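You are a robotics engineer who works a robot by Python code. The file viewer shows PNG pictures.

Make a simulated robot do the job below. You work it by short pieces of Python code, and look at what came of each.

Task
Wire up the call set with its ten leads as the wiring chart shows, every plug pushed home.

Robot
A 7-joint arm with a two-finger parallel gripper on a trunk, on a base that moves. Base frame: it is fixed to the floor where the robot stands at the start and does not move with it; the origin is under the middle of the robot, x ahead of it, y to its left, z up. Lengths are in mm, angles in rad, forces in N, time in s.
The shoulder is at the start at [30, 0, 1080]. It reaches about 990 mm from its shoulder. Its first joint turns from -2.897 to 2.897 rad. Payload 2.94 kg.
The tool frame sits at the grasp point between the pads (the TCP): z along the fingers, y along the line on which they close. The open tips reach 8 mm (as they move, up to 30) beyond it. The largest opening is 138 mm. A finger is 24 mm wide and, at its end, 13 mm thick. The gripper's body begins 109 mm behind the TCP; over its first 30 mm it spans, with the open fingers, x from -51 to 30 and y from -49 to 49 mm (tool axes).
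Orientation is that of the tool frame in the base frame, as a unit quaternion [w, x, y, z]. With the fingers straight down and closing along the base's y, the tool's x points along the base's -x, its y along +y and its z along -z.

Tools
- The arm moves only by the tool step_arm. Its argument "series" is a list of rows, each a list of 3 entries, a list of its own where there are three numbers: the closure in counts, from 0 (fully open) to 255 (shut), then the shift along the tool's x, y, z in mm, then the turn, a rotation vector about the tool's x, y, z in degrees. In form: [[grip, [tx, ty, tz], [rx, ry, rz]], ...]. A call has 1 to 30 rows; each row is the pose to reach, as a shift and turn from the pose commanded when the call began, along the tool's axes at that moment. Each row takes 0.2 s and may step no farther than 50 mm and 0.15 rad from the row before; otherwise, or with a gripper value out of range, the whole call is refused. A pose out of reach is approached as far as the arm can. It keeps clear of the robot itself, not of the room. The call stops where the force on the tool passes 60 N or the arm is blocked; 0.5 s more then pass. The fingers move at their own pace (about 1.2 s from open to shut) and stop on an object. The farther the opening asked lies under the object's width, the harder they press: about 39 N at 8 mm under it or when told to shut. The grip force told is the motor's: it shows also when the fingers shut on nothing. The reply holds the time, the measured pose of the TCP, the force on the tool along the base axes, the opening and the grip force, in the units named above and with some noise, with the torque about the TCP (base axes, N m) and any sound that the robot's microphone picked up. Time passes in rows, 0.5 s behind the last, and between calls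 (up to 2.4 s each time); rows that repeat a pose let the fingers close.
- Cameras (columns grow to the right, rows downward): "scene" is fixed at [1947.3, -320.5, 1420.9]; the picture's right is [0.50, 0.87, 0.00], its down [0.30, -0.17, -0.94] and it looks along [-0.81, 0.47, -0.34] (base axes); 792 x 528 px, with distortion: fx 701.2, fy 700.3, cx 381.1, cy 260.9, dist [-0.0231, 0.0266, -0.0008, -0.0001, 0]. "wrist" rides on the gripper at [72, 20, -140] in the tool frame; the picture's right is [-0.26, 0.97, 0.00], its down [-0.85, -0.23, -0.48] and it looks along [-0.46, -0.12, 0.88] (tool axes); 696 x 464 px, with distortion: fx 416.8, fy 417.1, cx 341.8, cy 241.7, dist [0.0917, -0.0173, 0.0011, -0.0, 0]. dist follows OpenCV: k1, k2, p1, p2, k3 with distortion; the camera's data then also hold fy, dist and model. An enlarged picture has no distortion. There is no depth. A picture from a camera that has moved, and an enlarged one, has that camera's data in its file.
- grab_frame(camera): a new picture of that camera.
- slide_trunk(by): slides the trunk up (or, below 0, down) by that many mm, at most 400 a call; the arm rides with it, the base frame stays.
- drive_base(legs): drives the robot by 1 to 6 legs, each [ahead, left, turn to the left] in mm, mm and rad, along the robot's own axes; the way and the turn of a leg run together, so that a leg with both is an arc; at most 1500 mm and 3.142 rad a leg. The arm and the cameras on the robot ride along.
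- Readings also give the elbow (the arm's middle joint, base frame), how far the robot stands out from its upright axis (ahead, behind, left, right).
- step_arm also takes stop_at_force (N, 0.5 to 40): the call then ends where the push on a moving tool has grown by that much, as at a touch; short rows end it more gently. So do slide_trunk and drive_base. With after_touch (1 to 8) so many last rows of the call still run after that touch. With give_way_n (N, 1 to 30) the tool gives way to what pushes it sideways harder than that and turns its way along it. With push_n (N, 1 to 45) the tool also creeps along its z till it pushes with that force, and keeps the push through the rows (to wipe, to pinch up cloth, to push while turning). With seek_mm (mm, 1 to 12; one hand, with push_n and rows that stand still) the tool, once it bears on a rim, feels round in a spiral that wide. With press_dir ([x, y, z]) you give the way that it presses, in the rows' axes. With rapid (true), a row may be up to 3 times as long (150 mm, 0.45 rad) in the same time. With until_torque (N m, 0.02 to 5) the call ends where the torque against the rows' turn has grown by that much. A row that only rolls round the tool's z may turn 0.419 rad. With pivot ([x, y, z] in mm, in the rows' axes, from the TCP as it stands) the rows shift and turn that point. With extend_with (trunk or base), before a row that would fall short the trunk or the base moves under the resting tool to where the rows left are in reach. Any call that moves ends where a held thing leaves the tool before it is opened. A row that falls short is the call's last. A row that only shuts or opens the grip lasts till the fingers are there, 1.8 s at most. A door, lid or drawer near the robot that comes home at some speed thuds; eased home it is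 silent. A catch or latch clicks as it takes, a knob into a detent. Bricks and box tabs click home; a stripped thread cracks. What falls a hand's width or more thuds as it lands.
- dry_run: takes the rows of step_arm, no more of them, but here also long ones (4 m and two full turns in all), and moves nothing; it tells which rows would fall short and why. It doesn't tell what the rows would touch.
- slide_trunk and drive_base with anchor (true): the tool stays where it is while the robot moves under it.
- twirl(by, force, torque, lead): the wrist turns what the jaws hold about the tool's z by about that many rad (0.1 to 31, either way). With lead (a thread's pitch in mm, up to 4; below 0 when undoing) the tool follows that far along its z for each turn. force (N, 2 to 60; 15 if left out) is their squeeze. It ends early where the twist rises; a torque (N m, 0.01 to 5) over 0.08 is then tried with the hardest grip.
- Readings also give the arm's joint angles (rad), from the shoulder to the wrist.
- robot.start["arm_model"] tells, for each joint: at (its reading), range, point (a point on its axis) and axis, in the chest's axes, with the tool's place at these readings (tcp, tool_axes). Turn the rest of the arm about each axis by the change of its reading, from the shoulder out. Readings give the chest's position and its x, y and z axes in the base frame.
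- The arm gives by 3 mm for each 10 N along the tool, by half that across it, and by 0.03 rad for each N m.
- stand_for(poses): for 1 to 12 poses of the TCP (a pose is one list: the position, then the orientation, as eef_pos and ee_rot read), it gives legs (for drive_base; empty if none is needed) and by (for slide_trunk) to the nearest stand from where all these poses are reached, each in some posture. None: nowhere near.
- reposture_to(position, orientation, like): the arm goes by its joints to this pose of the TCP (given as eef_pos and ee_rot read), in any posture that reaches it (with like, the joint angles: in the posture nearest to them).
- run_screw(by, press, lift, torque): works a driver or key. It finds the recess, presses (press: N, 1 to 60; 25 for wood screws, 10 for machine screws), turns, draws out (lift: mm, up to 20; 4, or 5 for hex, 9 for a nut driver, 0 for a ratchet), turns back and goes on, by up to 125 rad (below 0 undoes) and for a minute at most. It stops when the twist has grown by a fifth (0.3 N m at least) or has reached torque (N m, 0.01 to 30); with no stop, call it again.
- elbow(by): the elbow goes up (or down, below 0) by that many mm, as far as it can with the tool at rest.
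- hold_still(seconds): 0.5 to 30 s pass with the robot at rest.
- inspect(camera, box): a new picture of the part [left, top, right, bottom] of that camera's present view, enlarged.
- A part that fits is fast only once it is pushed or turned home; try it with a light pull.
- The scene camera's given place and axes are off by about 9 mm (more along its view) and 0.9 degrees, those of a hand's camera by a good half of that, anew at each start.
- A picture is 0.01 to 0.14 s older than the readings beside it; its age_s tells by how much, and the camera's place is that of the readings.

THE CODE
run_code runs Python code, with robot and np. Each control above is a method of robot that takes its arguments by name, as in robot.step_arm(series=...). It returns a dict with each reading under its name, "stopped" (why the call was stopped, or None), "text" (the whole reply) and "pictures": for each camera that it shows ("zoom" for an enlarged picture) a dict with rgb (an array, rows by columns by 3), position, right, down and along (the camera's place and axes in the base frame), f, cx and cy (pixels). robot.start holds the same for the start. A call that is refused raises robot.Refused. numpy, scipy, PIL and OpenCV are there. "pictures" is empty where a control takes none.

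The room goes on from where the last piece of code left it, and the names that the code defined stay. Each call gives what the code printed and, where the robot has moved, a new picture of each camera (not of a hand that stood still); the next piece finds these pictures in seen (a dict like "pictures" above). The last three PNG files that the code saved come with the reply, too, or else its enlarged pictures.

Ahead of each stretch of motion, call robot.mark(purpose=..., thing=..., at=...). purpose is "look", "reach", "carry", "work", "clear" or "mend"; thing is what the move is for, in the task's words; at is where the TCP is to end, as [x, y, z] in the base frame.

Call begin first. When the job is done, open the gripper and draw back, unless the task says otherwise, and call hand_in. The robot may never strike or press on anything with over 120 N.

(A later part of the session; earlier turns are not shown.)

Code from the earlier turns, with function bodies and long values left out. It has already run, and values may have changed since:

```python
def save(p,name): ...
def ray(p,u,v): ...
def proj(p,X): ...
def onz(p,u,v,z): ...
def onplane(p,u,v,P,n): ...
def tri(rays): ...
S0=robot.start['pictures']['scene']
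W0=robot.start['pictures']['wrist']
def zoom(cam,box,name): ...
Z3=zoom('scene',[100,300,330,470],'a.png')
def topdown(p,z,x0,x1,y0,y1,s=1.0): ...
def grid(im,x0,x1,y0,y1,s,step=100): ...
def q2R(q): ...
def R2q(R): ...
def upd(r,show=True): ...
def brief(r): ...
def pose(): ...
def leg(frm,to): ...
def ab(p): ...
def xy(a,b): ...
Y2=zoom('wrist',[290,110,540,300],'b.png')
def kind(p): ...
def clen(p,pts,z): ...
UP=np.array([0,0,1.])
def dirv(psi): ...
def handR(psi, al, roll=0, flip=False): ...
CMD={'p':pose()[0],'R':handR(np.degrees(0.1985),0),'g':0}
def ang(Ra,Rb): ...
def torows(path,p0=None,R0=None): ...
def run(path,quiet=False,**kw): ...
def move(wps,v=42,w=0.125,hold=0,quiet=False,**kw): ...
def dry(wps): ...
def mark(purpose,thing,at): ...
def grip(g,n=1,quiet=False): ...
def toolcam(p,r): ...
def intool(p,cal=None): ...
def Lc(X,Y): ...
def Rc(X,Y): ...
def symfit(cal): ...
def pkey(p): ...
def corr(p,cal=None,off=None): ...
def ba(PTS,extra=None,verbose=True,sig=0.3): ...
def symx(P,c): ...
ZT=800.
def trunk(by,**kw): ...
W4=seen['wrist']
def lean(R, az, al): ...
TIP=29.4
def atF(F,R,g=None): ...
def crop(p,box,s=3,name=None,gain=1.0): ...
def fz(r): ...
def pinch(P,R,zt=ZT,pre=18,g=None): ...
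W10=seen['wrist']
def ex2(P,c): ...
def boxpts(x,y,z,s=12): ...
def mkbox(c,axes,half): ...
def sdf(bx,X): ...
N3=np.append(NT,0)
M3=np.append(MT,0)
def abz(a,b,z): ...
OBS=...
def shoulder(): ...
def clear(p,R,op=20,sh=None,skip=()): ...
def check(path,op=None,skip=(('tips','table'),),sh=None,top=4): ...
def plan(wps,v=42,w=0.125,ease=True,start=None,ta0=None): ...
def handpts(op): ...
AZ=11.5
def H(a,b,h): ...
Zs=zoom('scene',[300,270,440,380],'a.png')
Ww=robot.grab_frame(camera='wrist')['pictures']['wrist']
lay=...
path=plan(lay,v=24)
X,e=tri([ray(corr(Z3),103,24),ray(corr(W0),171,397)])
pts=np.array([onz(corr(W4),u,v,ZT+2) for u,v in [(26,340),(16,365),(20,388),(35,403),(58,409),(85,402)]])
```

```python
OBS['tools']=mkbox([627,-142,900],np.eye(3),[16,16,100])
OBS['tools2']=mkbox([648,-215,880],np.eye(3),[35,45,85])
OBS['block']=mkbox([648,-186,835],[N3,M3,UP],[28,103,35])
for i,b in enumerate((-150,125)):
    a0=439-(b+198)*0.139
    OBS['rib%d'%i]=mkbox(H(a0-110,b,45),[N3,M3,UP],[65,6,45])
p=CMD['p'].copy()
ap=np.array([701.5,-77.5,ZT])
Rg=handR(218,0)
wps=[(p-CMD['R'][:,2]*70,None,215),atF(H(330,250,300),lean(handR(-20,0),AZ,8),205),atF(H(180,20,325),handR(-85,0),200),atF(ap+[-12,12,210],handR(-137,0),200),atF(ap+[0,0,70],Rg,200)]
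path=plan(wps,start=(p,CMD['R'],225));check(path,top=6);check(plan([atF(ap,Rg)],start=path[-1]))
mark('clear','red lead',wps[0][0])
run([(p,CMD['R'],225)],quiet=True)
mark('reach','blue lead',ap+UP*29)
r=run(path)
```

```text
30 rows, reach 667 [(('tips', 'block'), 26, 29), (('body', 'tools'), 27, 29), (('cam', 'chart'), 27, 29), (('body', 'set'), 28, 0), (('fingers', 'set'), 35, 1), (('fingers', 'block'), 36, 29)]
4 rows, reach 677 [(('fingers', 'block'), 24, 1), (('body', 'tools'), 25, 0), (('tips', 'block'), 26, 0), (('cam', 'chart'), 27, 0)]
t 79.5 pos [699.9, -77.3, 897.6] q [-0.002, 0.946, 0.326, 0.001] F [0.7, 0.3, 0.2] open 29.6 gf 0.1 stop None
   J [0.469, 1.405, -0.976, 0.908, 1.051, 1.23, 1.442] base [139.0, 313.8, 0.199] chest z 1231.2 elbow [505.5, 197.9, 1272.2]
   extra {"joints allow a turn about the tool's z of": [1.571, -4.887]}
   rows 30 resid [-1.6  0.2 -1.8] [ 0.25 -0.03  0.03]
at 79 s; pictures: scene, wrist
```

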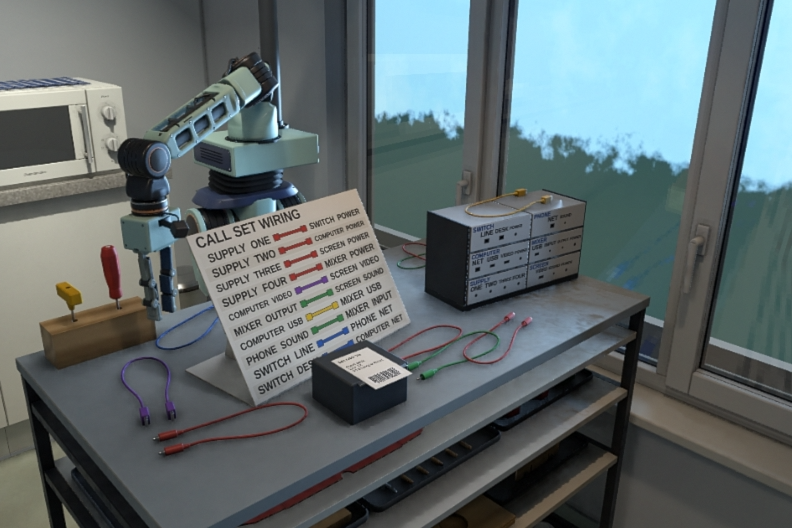

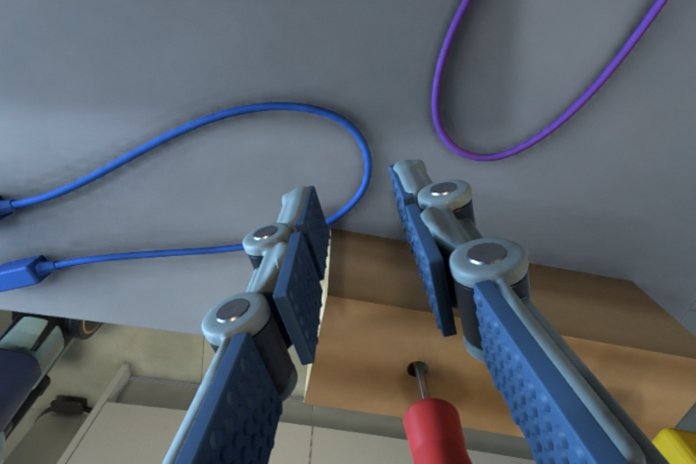

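```python
W13=seen['wrist']
def centre(p,px,R,z=ZT+2,about=None):
    X=np.array([onz(corr(p),u,v,z) for u,v in px]);o=pose()[0] if about is None else np.array(about,float)
    T=(X-o)@R;c=np.polyfit(T[:,0],T[:,1],2);xs=np.linspace(-12,12,9);ys=np.polyval(c,xs)
    print('tool xy',T[:,:2].round(1).tolist(),'y range',ys.min().round(1),ys.max().round(1))
    return o+R[:,1]*(ys.min()+ys.max())/2
ap=centre(W13,[(345,123),(360,140),(367,165),(363,188),(349,207),(331,221)],Rg)
r=pinch(ap,Rg,g=200)
if 1.2<r['opening']<6:
    p=CMD['p']
    wps=[(p+[-10,12,70],),atF(H(120,-60,290),handR(235,0)),atF(H(130,150,320),lean(handR(270,0),AZ,0)),atF(H(235,285,285),lean(handR(281,0),AZ,0))]
    path=plan(wps,v=28,ta0=5);check(path)
```

```text
tool xy [[18.1, 0.2], [7.6, 5.6], [-6.7, 6.1], [-19.1, 0.8], [-28.3, -9.7], [-34.2, -22.2]] y range 4.2 8.2
down [703.4, -82.1, 830.2] [-0.8, 0.4, 5.1]
t 82.2 pos [703.5, -82.4, 828.0] q [-0.001, 0.946, 0.326, 0.001] F [-1.0, -0.2, 2.8] open 3.0 gf 39.0 stop None
   J [0.529, 1.534, -0.927, 0.782, 1.058, 1.162, 1.487] base [139.0, 313.8, 0.199] chest z 1231.2 elbow [498.0, 178.4, 1225.1]
   extra {'mean force': [-0.29, 0.32, 2.31], "joints allow a turn about the tool's z of": [1.571, -4.712]}
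   rows 1 resid [-0.23 -0.2  -0.4 ] [ 0.15 -0.07  0.03]
32 rows, reach 681 [(('fingers', 'block'), 22, 3), (('body', 'tools'), 23, 3), (('tips', 'block'), 25, 4), (('fingers', 'table'), 29, 0)]
at 82 s; pictures: scene, wrist
```

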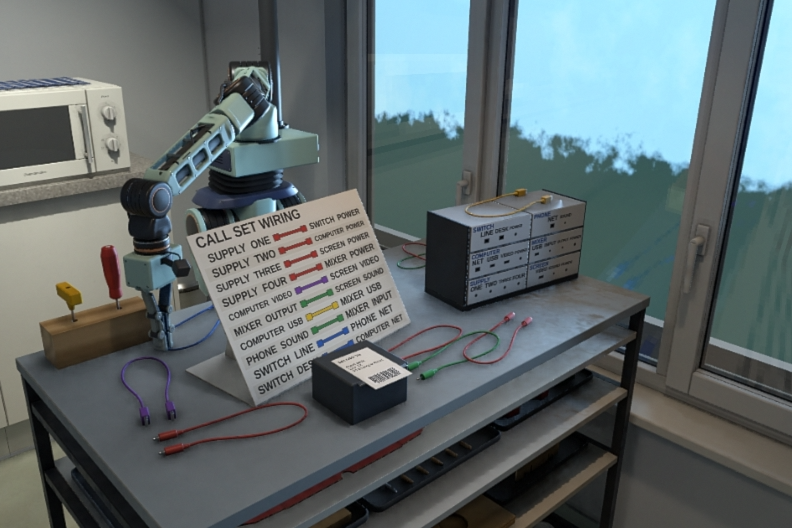

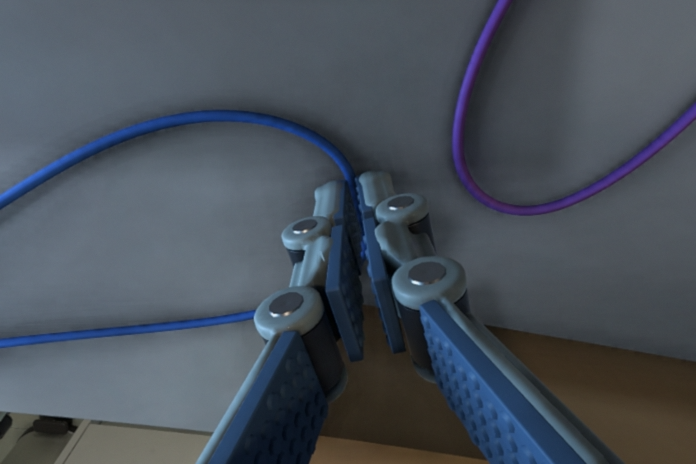

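```python
p=CMD['p']
wps=[(p+[-10,12,70],),atF(H(115,-70,290),handR(235,0)),atF(H(115,140,310),handR(268,0)),atF(H(215,264,275),handR(281,0))]
path=plan(wps,v=31,ta0=5);check(path)
mark('carry','blue lead',H(450,275,90))
r=run(path)
```

```text
29 rows, reach 681 [(('fingers', 'block'), 22, 3), (('body', 'tools'), 23, 3), (('tips', 'block'), 25, 4), (('fingers', 'table'), 29, 0)]
t 88.3 pos [671.0, 406.6, 1102.9] q [0.001, 0.635, 0.772, 0.001] F [-0.1, 0.5, -0.5] open 2.2 gf 39.1 stop None
   J [-0.7, 0.74, -1.075, 1.653, 0.698, 1.178, 1.03] base [138.9, 313.8, 0.199] chest z 1228.6 elbow [350.9, 500.8, 1482.1]
   extra {"joints allow a turn about the tool's z of": [2.269, -4.538]}
   rows 29 resid [ 0.3   1.02 -1.5 ] [ 0.02 -0.16  0.12]
at 89 s; pictures: scene, wrist
```

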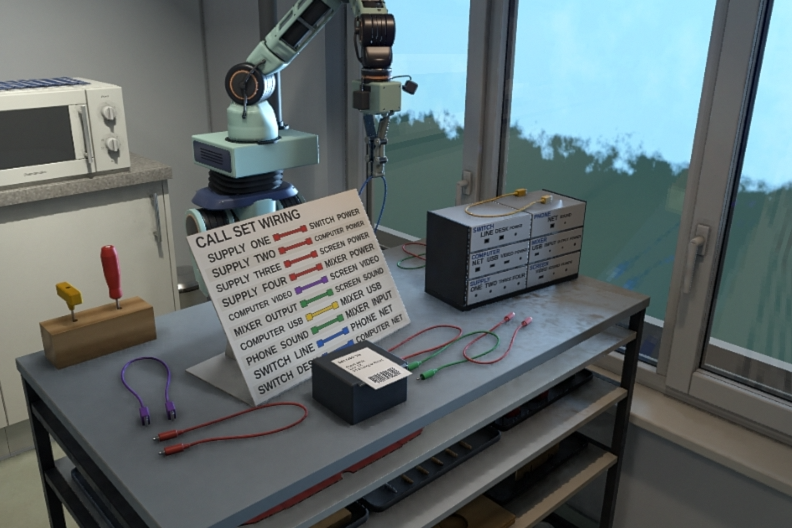

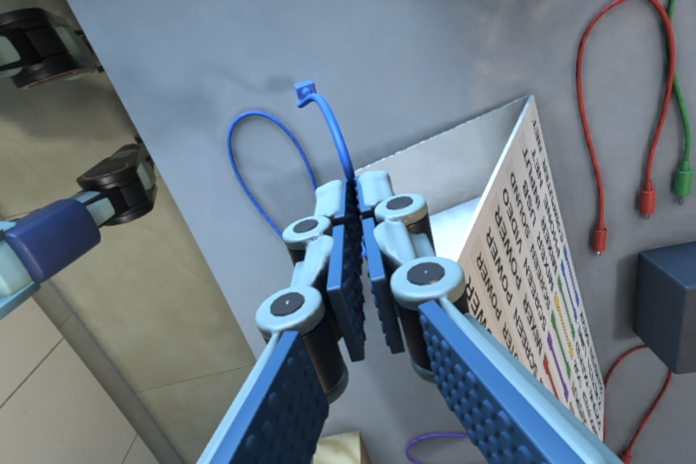

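```python
W14=seen['wrist']
print(ab(onz(corr(W14),305,92,850)))
print('redC',[ab(onz(corr(W14),*uv,806)).round() for uv in [(598,255),(647,218),(683,203)]])
Rb=handR(281,0)
lay=[atF(H(230,266,236),Rb),atF(H(310,268,195),lean(Rb,AZ,4)),atF(H(385,270,125),lean(Rb,AZ,12)),atF(H(440,268,62),lean(Rb,AZ,17))]
path=plan(lay,v=24);check(path)
r=run(path)
```

```text
[180.55 282.08]
redC [array([442.,  16.]), array([490.,  50.]), array([522.,  59.])]
16 rows, reach 651 [(('cam', 'set'), 17, 15), (('body', 'set'), 42, 15), (('tips', 'chart'), 52, 5), (('fingers', 'chart'), 53, 4)]
t 95.3 pos [881.2, 454.1, 888.4] q [0.092, 0.629, 0.763, 0.115] F [0.5, -0.8, 0.6] open 2.2 gf 39.0 stop None
   J [-0.326, 1.323, -0.764, 1.016, 1.018, 0.82, 1.087] base [138.9, 313.9, 0.199] chest z 1227.2 elbow [483.7, 473.8, 1290.5]
   extra {"joints allow a turn about the tool's z of": [1.92, -4.887]}
   rows 16 resid [-0.78  1.54 -1.72] [0.09 0.08 0.01]
at 96 s; pictures: scene, wrist
```

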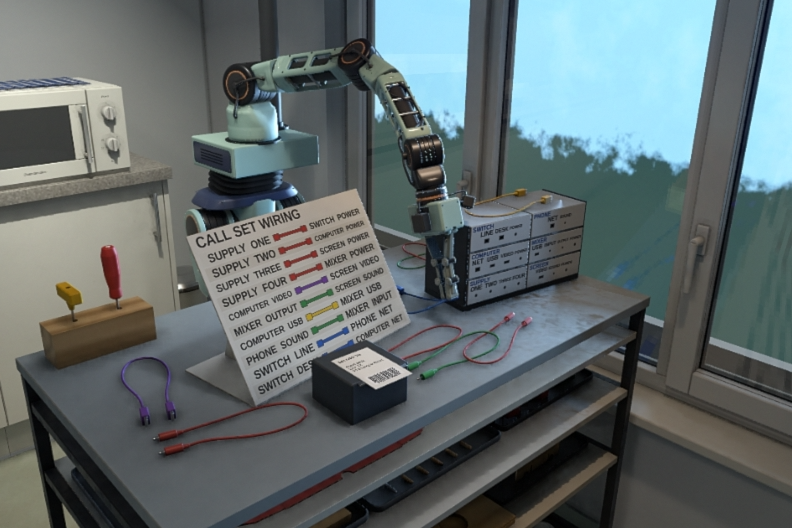

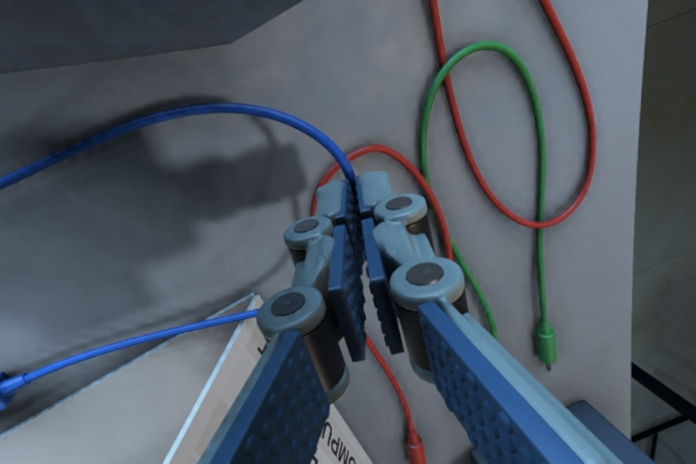

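```python
W15=seen['wrist']
Rg=handR(14,0)
ap=centre(W14,[(229,140),(234,123),(250,113),(270,117),(287,133)],Rg,about=[570,390,830]);print(ap)
p=CMD['p'].copy()
wps=[(p-CMD['R'][:,2]*60,None,215),atF(H(280,275,200),handR(310,0),205),atF([ap[0]+8,ap[1],ZT+130],handR(8,0),200),atF([ap[0],ap[1],ZT+70],Rg,200)]
path=plan(wps,start=(p,CMD['R'],225));check(path)
mark('clear','blue lead',wps[0][0])
run([(p,CMD['R'],225)],quiet=True)
mark('reach','second blue lead',[ap[0],ap[1],829])
r=run(path)
```

```text
tool xy [[27.8, -15.4], [15.7, -1.5], [-3.4, 2.5], [-20.6, -6.9], [-30.7, -26.5]] y range -0.6 4.4
[569.54 391.84 830.  ]
19 rows, reach 648 [(('cam', 'set'), 26, 0), (('body', 'set'), 43, 0), (('fingers', 'chart'), 44, 8), (('tips', 'chart'), 49, 7)]
t 100.7 pos [568.7, 393.5, 901.0] q [0.0, -0.12, 0.993, -0.001] F [0.1, -0.2, 0.6] open 29.0 gf 0.1 stop None
   J [-0.356, 0.735, -0.433, 2.098, 0.695, 0.452, -0.661] base [139.0, 313.8, 0.199] chest z 1228.7 elbow [398.5, 446.1, 1479.2]
   extra {"joints allow a turn about the tool's z of": [4.014, -4.014]}
   rows 19 resid [-0.84  1.66  1.6 ] [-0.11 -0.01 -0.22]
at 101 s; pictures: scene, wrist
```

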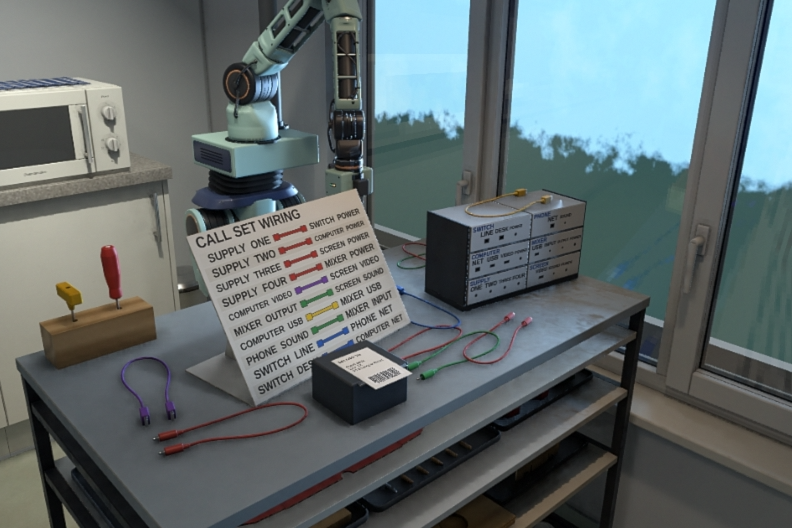

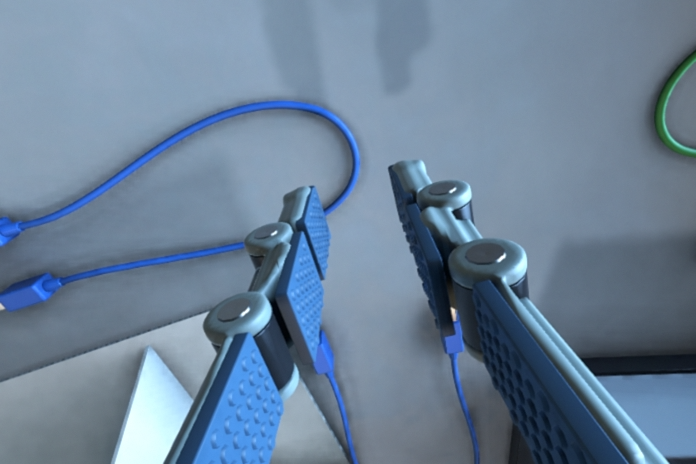

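```python
W16=seen['wrist']
print('blueA plugs',[ab(onz(corr(W16),*uv,810)).round() for uv in [(323,355),(453,337),(452,308)]])
ap=centre(W16,[(335,120),(350,137),(356,160),(352,182),(340,200),(327,212)],Rg)
r=pinch(ap,Rg,g=200)
if 1.2<r['opening']<6:
    p=CMD['p']
    wps=[(p+[2,-8,70],),atF(H(125,230,265),handR(-25,0)),atF(H(170,290,290),handR(281,0))]
    path=plan(wps,v=26,w=0.11,ta0=5);check(path)
    mark('carry','second blue lead',H(400,285,90))
    r=run(path)
```

```text
blueA plugs [array([245., 224.]), array([247., 312.]), array([223., 314.])]
tool xy [[19.2, -4.9], [8.6, 0.5], [-4.5, 0.6], [-16.2, -4.7], [-25.1, -14.2], [-30.4, -23.6]] y range -2.3 2.1
down [568.4, 395.3, 829.8] [-1.0, -0.7, 5.9]
t 103.6 pos [568.4, 395.1, 826.8] q [0.0, -0.12, 0.993, 0.0] F [-0.6, -0.9, 2.0] open 3.1 gf 38.8 stop None
   J [-0.236, 0.902, -0.283, 2.044, 0.806, 0.307, -0.768] base [139.0, 313.8, 0.199] chest z 1228.8 elbow [444.3, 440.6, 1424.7]
   extra {'mean force': [-0.77, -0.25, 3.73], "joints allow a turn about the tool's z of": [4.189, -4.014]}
   rows 1 resid [-0.33  1.71 -1.6 ] [ 0.    0.   -0.22]
25 rows, reach 492 [(('fingers', 'table'), 29, 0), (('body', 'chart'), 73, 7), (('tips', 'chart'), 84, 17), (('neck', 'chart'), 85, 4)]
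t 109.1 pos [622.1, 422.9, 1117.7] q [0.0, 0.635, 0.773, -0.001] F [0.0, 0.0, 0.3] open 3.1 gf 39.0 stop None
   J [-0.874, 0.628, -1.154, 1.803, 0.634, 1.14, 1.08] base [139.0, 313.8, 0.199] chest z 1229.2 elbow [302.3, 500.0, 1512.8]
   extra {"joints allow a turn about the tool's z of": [2.269, -4.538]}
   rows 25 resid [ 0.67  0.79 -1.7 ] [-0.09  0.07  0.2 ]
at 109 s; pictures: scene, wrist
```

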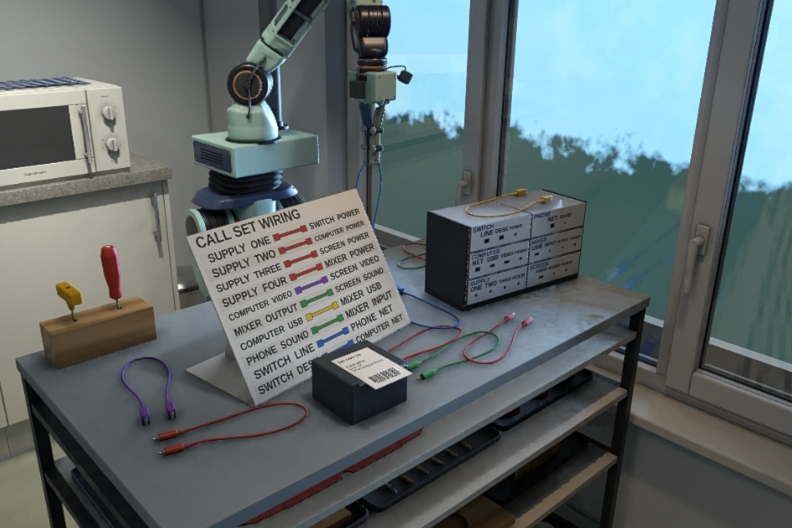

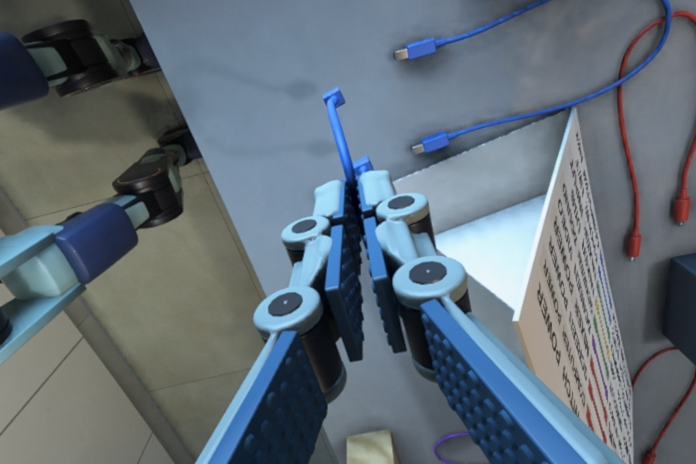

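```python
W17=seen['wrist']
print([ab(onz(corr(W17),*uv,850)).round() for uv in [(333,97),(362,167)]],ab(onz(corr(W17),517,320,1064)))
lay=[atF(H(176,285,250),Rb),atF(H(260,280,208),Rb),atF(H(340,274,135),lean(Rb,AZ,6)),atF(H(400,270,66),lean(Rb,AZ,10))]
path=plan(lay,v=24);check(path)
r=run(path)
```

```text
[array([156., 296.]), array([166., 226.])] [233.99 192.37]
16 rows, reach 645 [(('cam', 'set'), 25, 15), (('body', 'set'), 41, 15), (('fingers', 'chart'), 53, 15), (('tips', 'chart'), 53, 15)]
t 114.8 pos [845.0, 446.8, 892.5] q [0.057, 0.633, 0.77, 0.065] F [0.6, -0.3, 0.0] open 3.1 gf 38.6 stop None
   J [-0.365, 1.316, -0.822, 1.059, 1.004, 0.946, 1.098] base [138.9, 313.8, 0.199] chest z 1230.8 elbow [477.5, 486.8, 1302.0]
   extra {"joints allow a turn about the tool's z of": [1.92, -4.887]}
   rows 16 resid [-0.81 -0.46 -2.45] [-0.41  0.01  0.12]
at 115 s; pictures: scene, wrist
```

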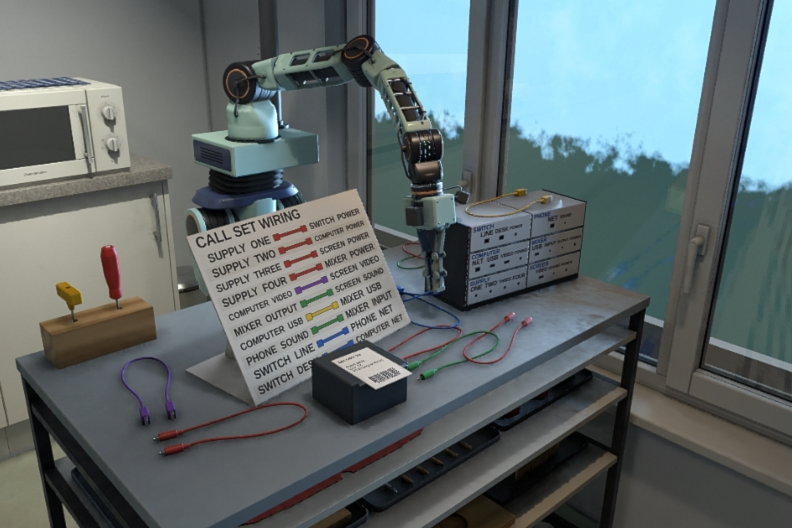

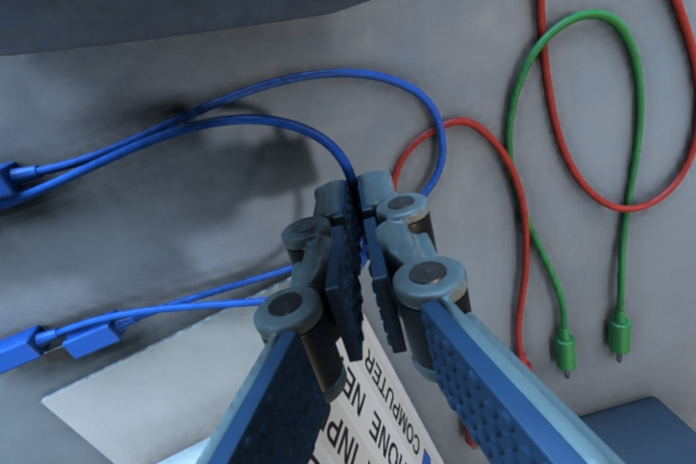

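```python
W18=seen['wrist']
Rg=handR(16,0)
ap=centre(Y2,[(150,245),(135,264),(129,287),(135,306),(152,321)],Rg,about=[545,565,830]);print(ap)
p=CMD['p'].copy()
wps=[(p-CMD['R'][:,2]*60,None,215),atF(H(270,300,215),handR(310,0),205),atF([ap[0]+8,ap[1]-10,ZT+140],handR(10,0),200),atF([ap[0],ap[1],ZT+75],Rg,200)]
path=plan(wps,start=(p,CMD['R'],225));check(path)
mark('clear','second blue lead',wps[0][0])
run([(p,CMD['R'],225)],quiet=True)
mark('reach','green lead',[ap[0],ap[1],829])
r=run(path)
```

```text
tool xy [[24.1, 4.0], [15.8, -8.3], [3.2, -16.9], [-9.6, -18.0], [-22.4, -12.1]] y range -19.0 -11.1
[549.14 550.55 830.  ]
19 rows, reach 644 [(('tips', 'set'), 34, 7), (('cam', 'set'), 35, 0), (('body', 'set'), 45, 0), (('fingers', 'set'), 47, 4)]
t 119.8 pos [548.2, 551.2, 904.3] q [0.0, -0.14, 0.99, -0.003] F [-0.1, -0.3, 0.5] open 30.0 gf 0.1 stop None
   J [-0.744, 0.794, -0.483, 1.963, 0.677, 0.552, -0.293] base [139.0, 313.8, 0.199] chest z 1229.9 elbow [343.9, 533.4, 1459.3]
   extra {"joints allow a turn about the tool's z of": [3.665, -4.189]}
   rows 19 resid [-0.94  0.65 -0.1 ] [-0.34 -0.05  0.1 ]
at 120 s; pictures: scene, wrist
```

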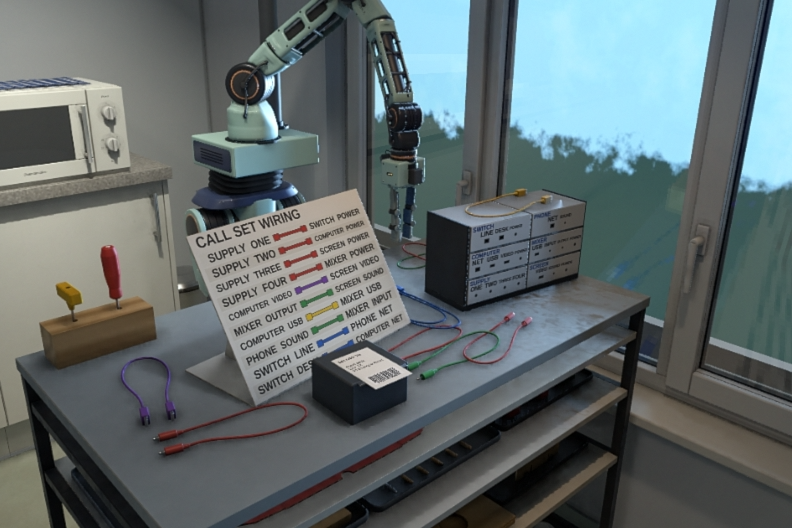

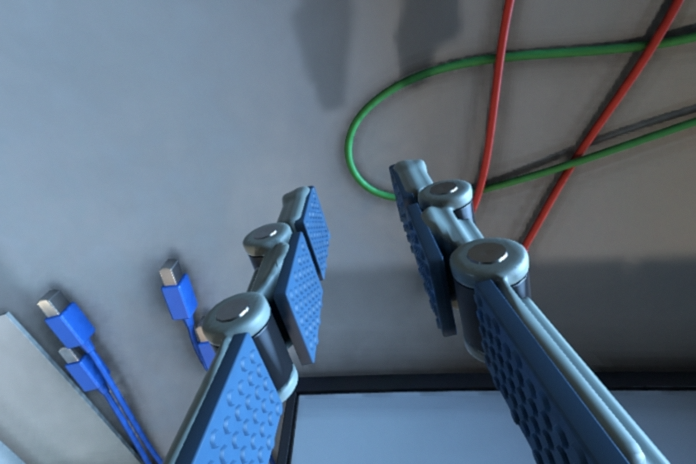

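```python
W19=seen['wrist']
print('blueB plugs',[ab(onz(corr(W19),*uv,810)).round() for uv in [(68,325),(50,298),(180,298),(171,268)]])
ap=centre(W19,[(365,110),(353,128),(349,148),(353,168),(366,186)],Rg)
r=pinch(ap,Rg,g=200)
if 1.2<r['opening']<6:
    p=CMD['p']
    wps=[(p+[0,5,70],),atF([560,640,ZT+210],handR(20,0)),atF([570,640,ZT+295],handR(30,0))]
    path=plan(wps,v=22,w=0.11,ta0=3);check(path)
    mark('carry','green lead',H(350,275,90))
    r=run(path)
```

```text
blueB plugs [array([202., 230.]), array([181., 230.]), array([196., 306.]), array([173., 309.])]
tool xy [[19.7, 9.9], [12.4, 1.6], [2.5, -3.1], [-9.0, -3.8], [-21.2, 0.8]] y range -4.6 2.2
down [548.2, 550.8, 829.0] [-0.7, -2.3, 5.9]
t 122.7 pos [548.1, 550.3, 828.9] q [0.001, -0.14, 0.99, 0.001] F [0.1, 0.2, 3.0] open 2.9 gf 39.2 stop None
   J [-0.63, 0.953, -0.339, 1.913, 0.757, 0.405, -0.368] base [139.0, 313.9, 0.199] chest z 1229.9 elbow [384.8, 542.7, 1411.5]
   extra {'mean force': [-0.31, 0.09, 3.04], "joints allow a turn about the tool's z of": [3.665, -4.189]}
   rows 1 resid [-0.43  0.25  0.5 ] [ 0.13 -0.1   0.1 ]
18 rows, reach 540 [(('fingers', 'table'), 30, 0), (('body', 'set'), 110, 3), (('neck', 'set'), 123, 0), (('fingers', 'set'), 132, 11)]
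t 127.1 pos [571.2, 641.4, 1123.7] q [0.003, -0.258, 0.966, 0.0] F [0.4, 0.3, -0.9] open 2.9 gf 39.1 stop None
   J [-0.942, 0.546, -0.651, 1.607, 0.358, 1.107, -0.122] base [139.0, 313.8, 0.199] chest z 1229.8 elbow [270.5, 502.5, 1521.6]
   extra {"joints allow a turn about the tool's z of": [3.665, -3.142]}
   rows 18 resid [ 1.2  1.4 -0.7] [ 0.09 -0.33 -0.09]
at 127 s; pictures: scene, wrist
```

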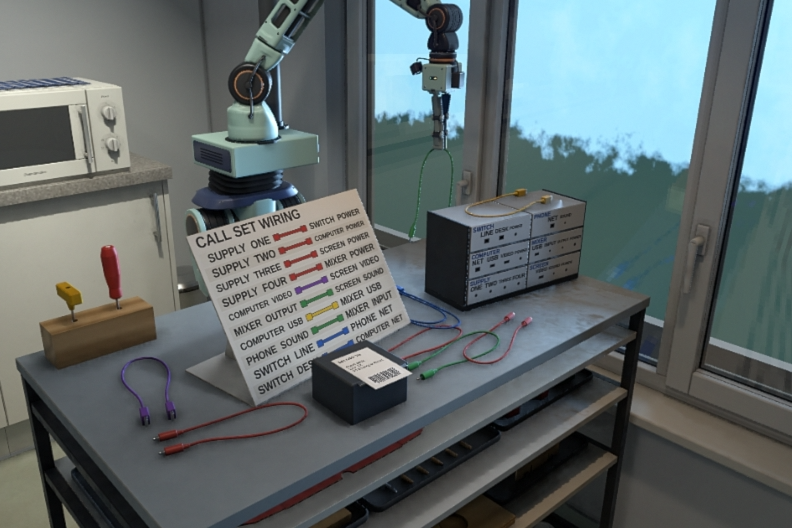

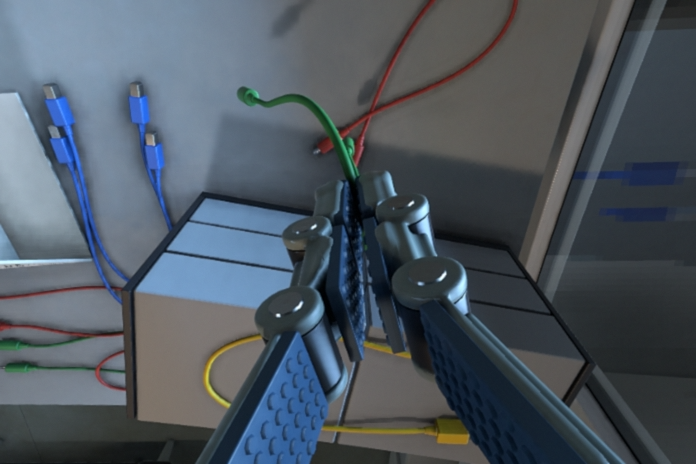

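```python
W20=seen['wrist']
Rb=handR(101,0)
wps=[atF(H(125,400,292),handR(66,0)),atF(H(118,296,278),Rb)]
path=plan(wps,v=22,w=0.1,ta0=5);check(path)
r=run(path)
```

```text
18 rows, reach 539 [(('fingers', 'chart'), 129, 17), (('tips', 'chart'), 131, 17), (('tips', 'set'), 156, 0), (('fingers', 'set'), 170, 0)]
t 134.4 pos [569.4, 418.8, 1106.3] q [0.001, 0.771, -0.637, 0.0] F [0.1, -0.3, -0.5] open 2.4 gf 39.0 stop None
   J [-0.506, 0.279, -0.527, 1.998, 0.175, 0.909, -1.676] base [139.0, 313.8, 0.199] chest z 1229.0 elbow [273.6, 388.2, 1567.5]
   extra {"joints allow a turn about the tool's z of": [5.411, -1.396]}
   rows 18 resid [ 0.12  1.16 -1.1 ] [-0.09  0.07 -0.13]
at 135 s; pictures: scene, wrist
```

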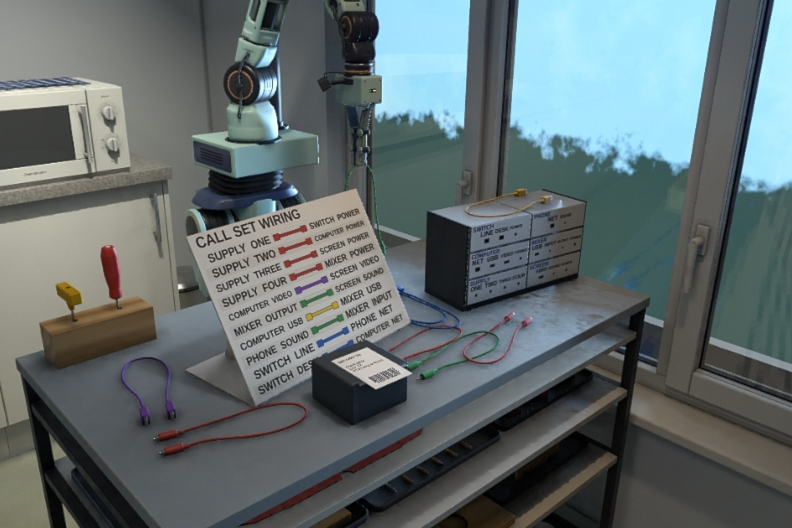

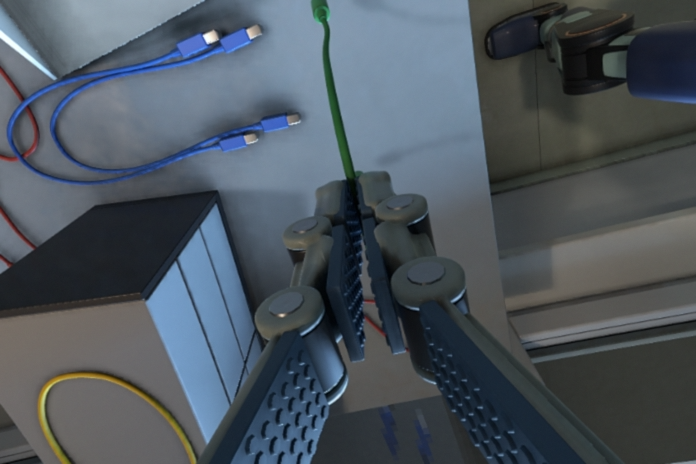

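```python
W21=seen['wrist']
print(ab(onz(corr(W21),320,8,848)))
Ww=robot.grab_frame(camera='wrist')['pictures']['wrist'];save(Ww,'b.png')
Zs=zoom('scene',[300,150,450,280],'a.png')
```

```text
[122.69 224.21]
at 137 s; pictures: b.png, a.png
```

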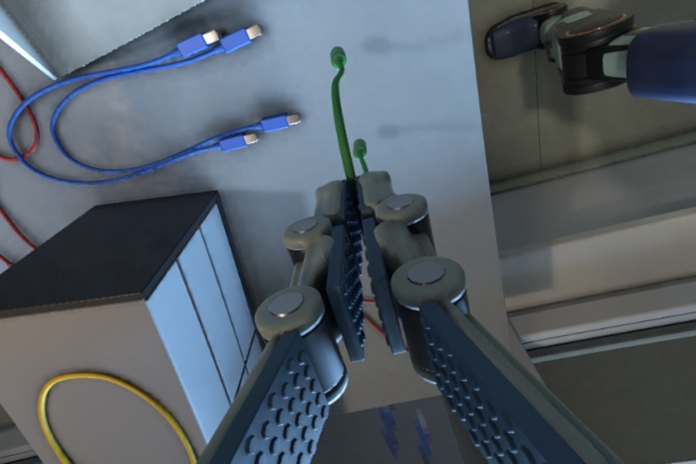

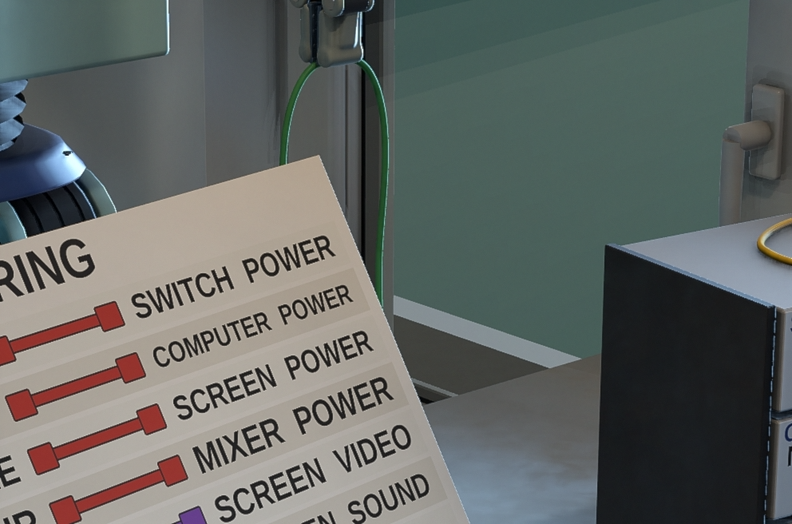

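```python
lay=[atF(H(124,276,252),Rb),atF(H(205,276,208),Rb),atF(H(290,280,135),Rb),atF(H(355,282,62),lean(Rb,AZ,3))]
path=plan(lay,v=22);check(path)
r=run(path)
```

```text
18 rows, reach 637 [(('body', 'set'), 13, 17), (('cam', 'chart'), 24, 12), (('fingers', 'set'), 46, 17), (('tips', 'set'), 51, 17)]
t 141.0 pos [803.7, 451.1, 890.4] q [-0.02, 0.77, -0.637, 0.016] F [0.0, -0.1, 0.2] open 2.4 gf 38.8 stop None
   J [-0.202, 1.164, -0.382, 1.108, 0.449, 0.894, -1.791] base [139.0, 313.8, 0.199] chest z 1230.2 elbow [488.7, 440.8, 1337.6]
   extra {"joints allow a turn about the tool's z of": [5.061, -1.745]}
   rows 18 resid [ 0.89  0.32 -0.96] [ 0.01  0.07 -0.2 ]
at 141 s; pictures: scene, wrist
```

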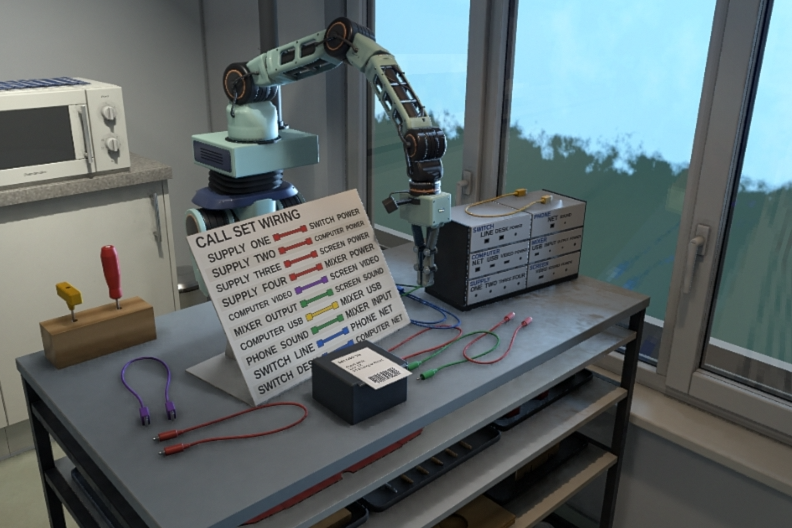

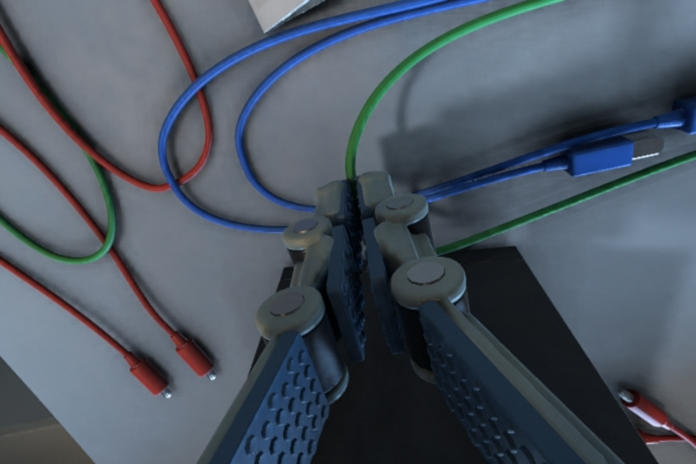

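```python
W22=seen['wrist']
for a,b in [((333,141),(316,151)),((361,138),(356,164))]:
    A=onz(corr(W20),*a,806.5);Bq=onz(corr(W20),*b,806.5);print(A,Bq,np.degrees(np.arctan2(*(Bq-A)[1::-1])))
A=onz(corr(W22),662,419,806.5);Bq=onz(corr(W22),627,396,806.5);print(A,Bq,np.degrees(np.arctan2(*(Bq-A)[1::-1])))
crop(W20,(280,90,420,190),6,'a.png',1.6)
```

```text
[626.06 638.58 806.5 ] [641.17 623.62 806.5 ] -44.73347974691847
[615.4  666.37 806.5 ] [643.88 669.01 806.5 ] 5.301925125638753
[612.88 643.63 806.5 ] [638.26 622.84 806.5 ] -39.31778979615783
at 141 s; pictures: a.png
```

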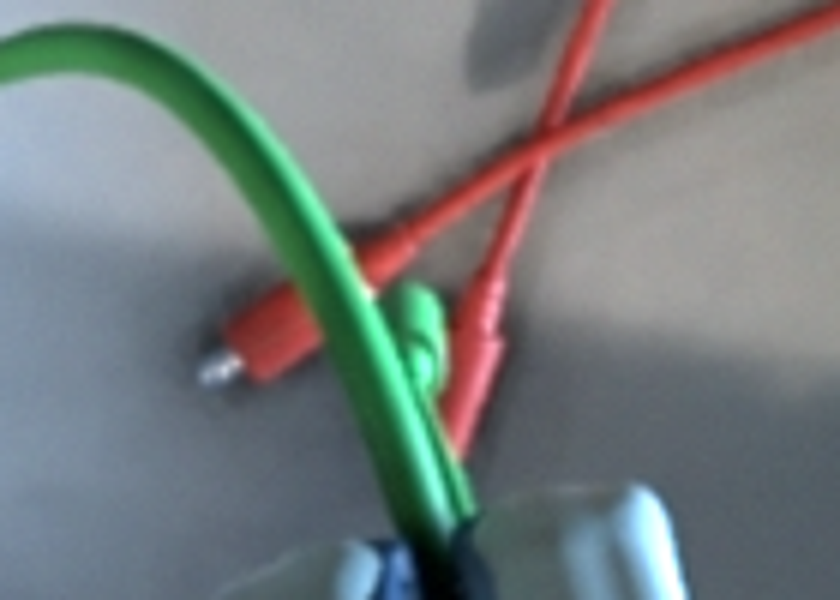

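```python
def graspTCP(Bf,psi,al,zt=ZT,margin=3.0,clr=0.6):
    a=np.radians(al);p=np.array(Bf,float)-dirv(psi)*(TIP*np.sin(a)+12*np.cos(a)+margin)
    p[2]=zt+TIP*np.cos(a)+12*abs(np.sin(a))+clr;return p
def cnt(op): return int(round(255-op/0.545+2))
Rg=handR(-41,25);G=graspTCP([635,628,0],-41,25)
p=CMD['p'].copy()
wps=[(p-CMD['R'][:,2]*60,None,215),atF(H(250,330,250),handR(50,5),210),atF(H(190,470,190),handR(-20,18),208),(G-Rg[:,2]*55,Rg,208)]
path=plan(wps,start=(p,CMD['R'],225));check(path);check([(G,Rg,208)])
mark('clear','green lead',wps[0][0])
run([(p,CMD['R'],225)],quiet=True)
mark('reach','red lead plug',G)
r=run(path)
```

```text
25 rows, reach 636 [(('body', 'set'), 19, 0), (('cam', 'chart'), 36, 0), (('tips', 'set'), 38, 5), (('fingers', 'set'), 47, 0)]
1 rows, reach 560 [(('fingers', 'table'), 25, 0), (('fingers', 'set'), 58, 0), (('tips', 'set'), 58, 0), (('body', 'set'), 71, 0)]
t 147.3 pos [598.6, 660.3, 881.1] q [0.201, 0.342, 0.915, -0.076] F [0.4, -0.6, -0.8] open 25.3 gf 0.1 stop None
   J [-1.321, 1.319, -1.002, 1.566, 0.813, 0.775, 1.119] base [139.0, 313.8, 0.199] chest z 1229.8 elbow [211.6, 669.5, 1301.0]
   extra {"joints allow a turn about the tool's z of": [2.094, -5.411]}
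   rows 25 resid [ 0.99 -0.2  -1.06] [ 0.05  0.2  -0.01]
at 147 s; pictures: scene, wrist
```

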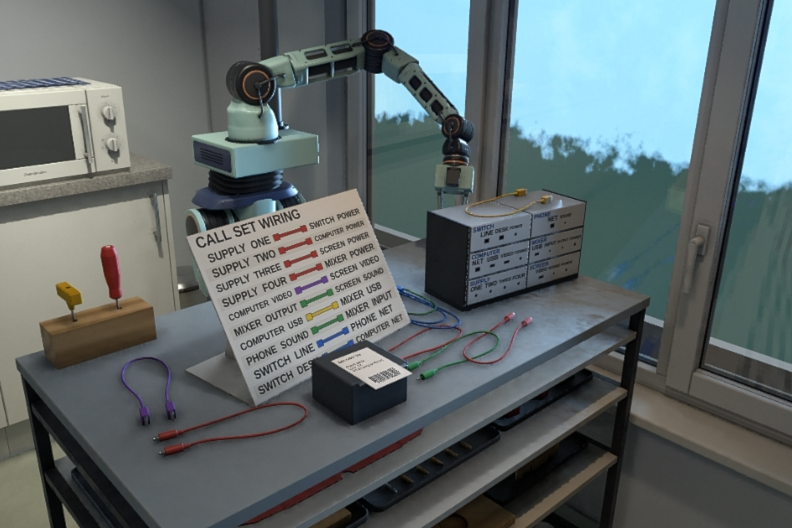

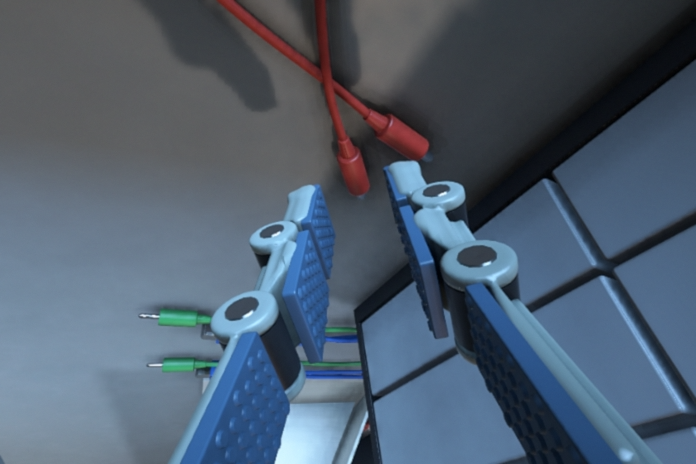

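```python
W23=seen['wrist']
V=zoom('wrist',[300,95,450,210],'a.png')
Za=zoom('scene',[130,400,240,470],'b.png')
```

```text
at 147 s; pictures: a.png, b.png
```

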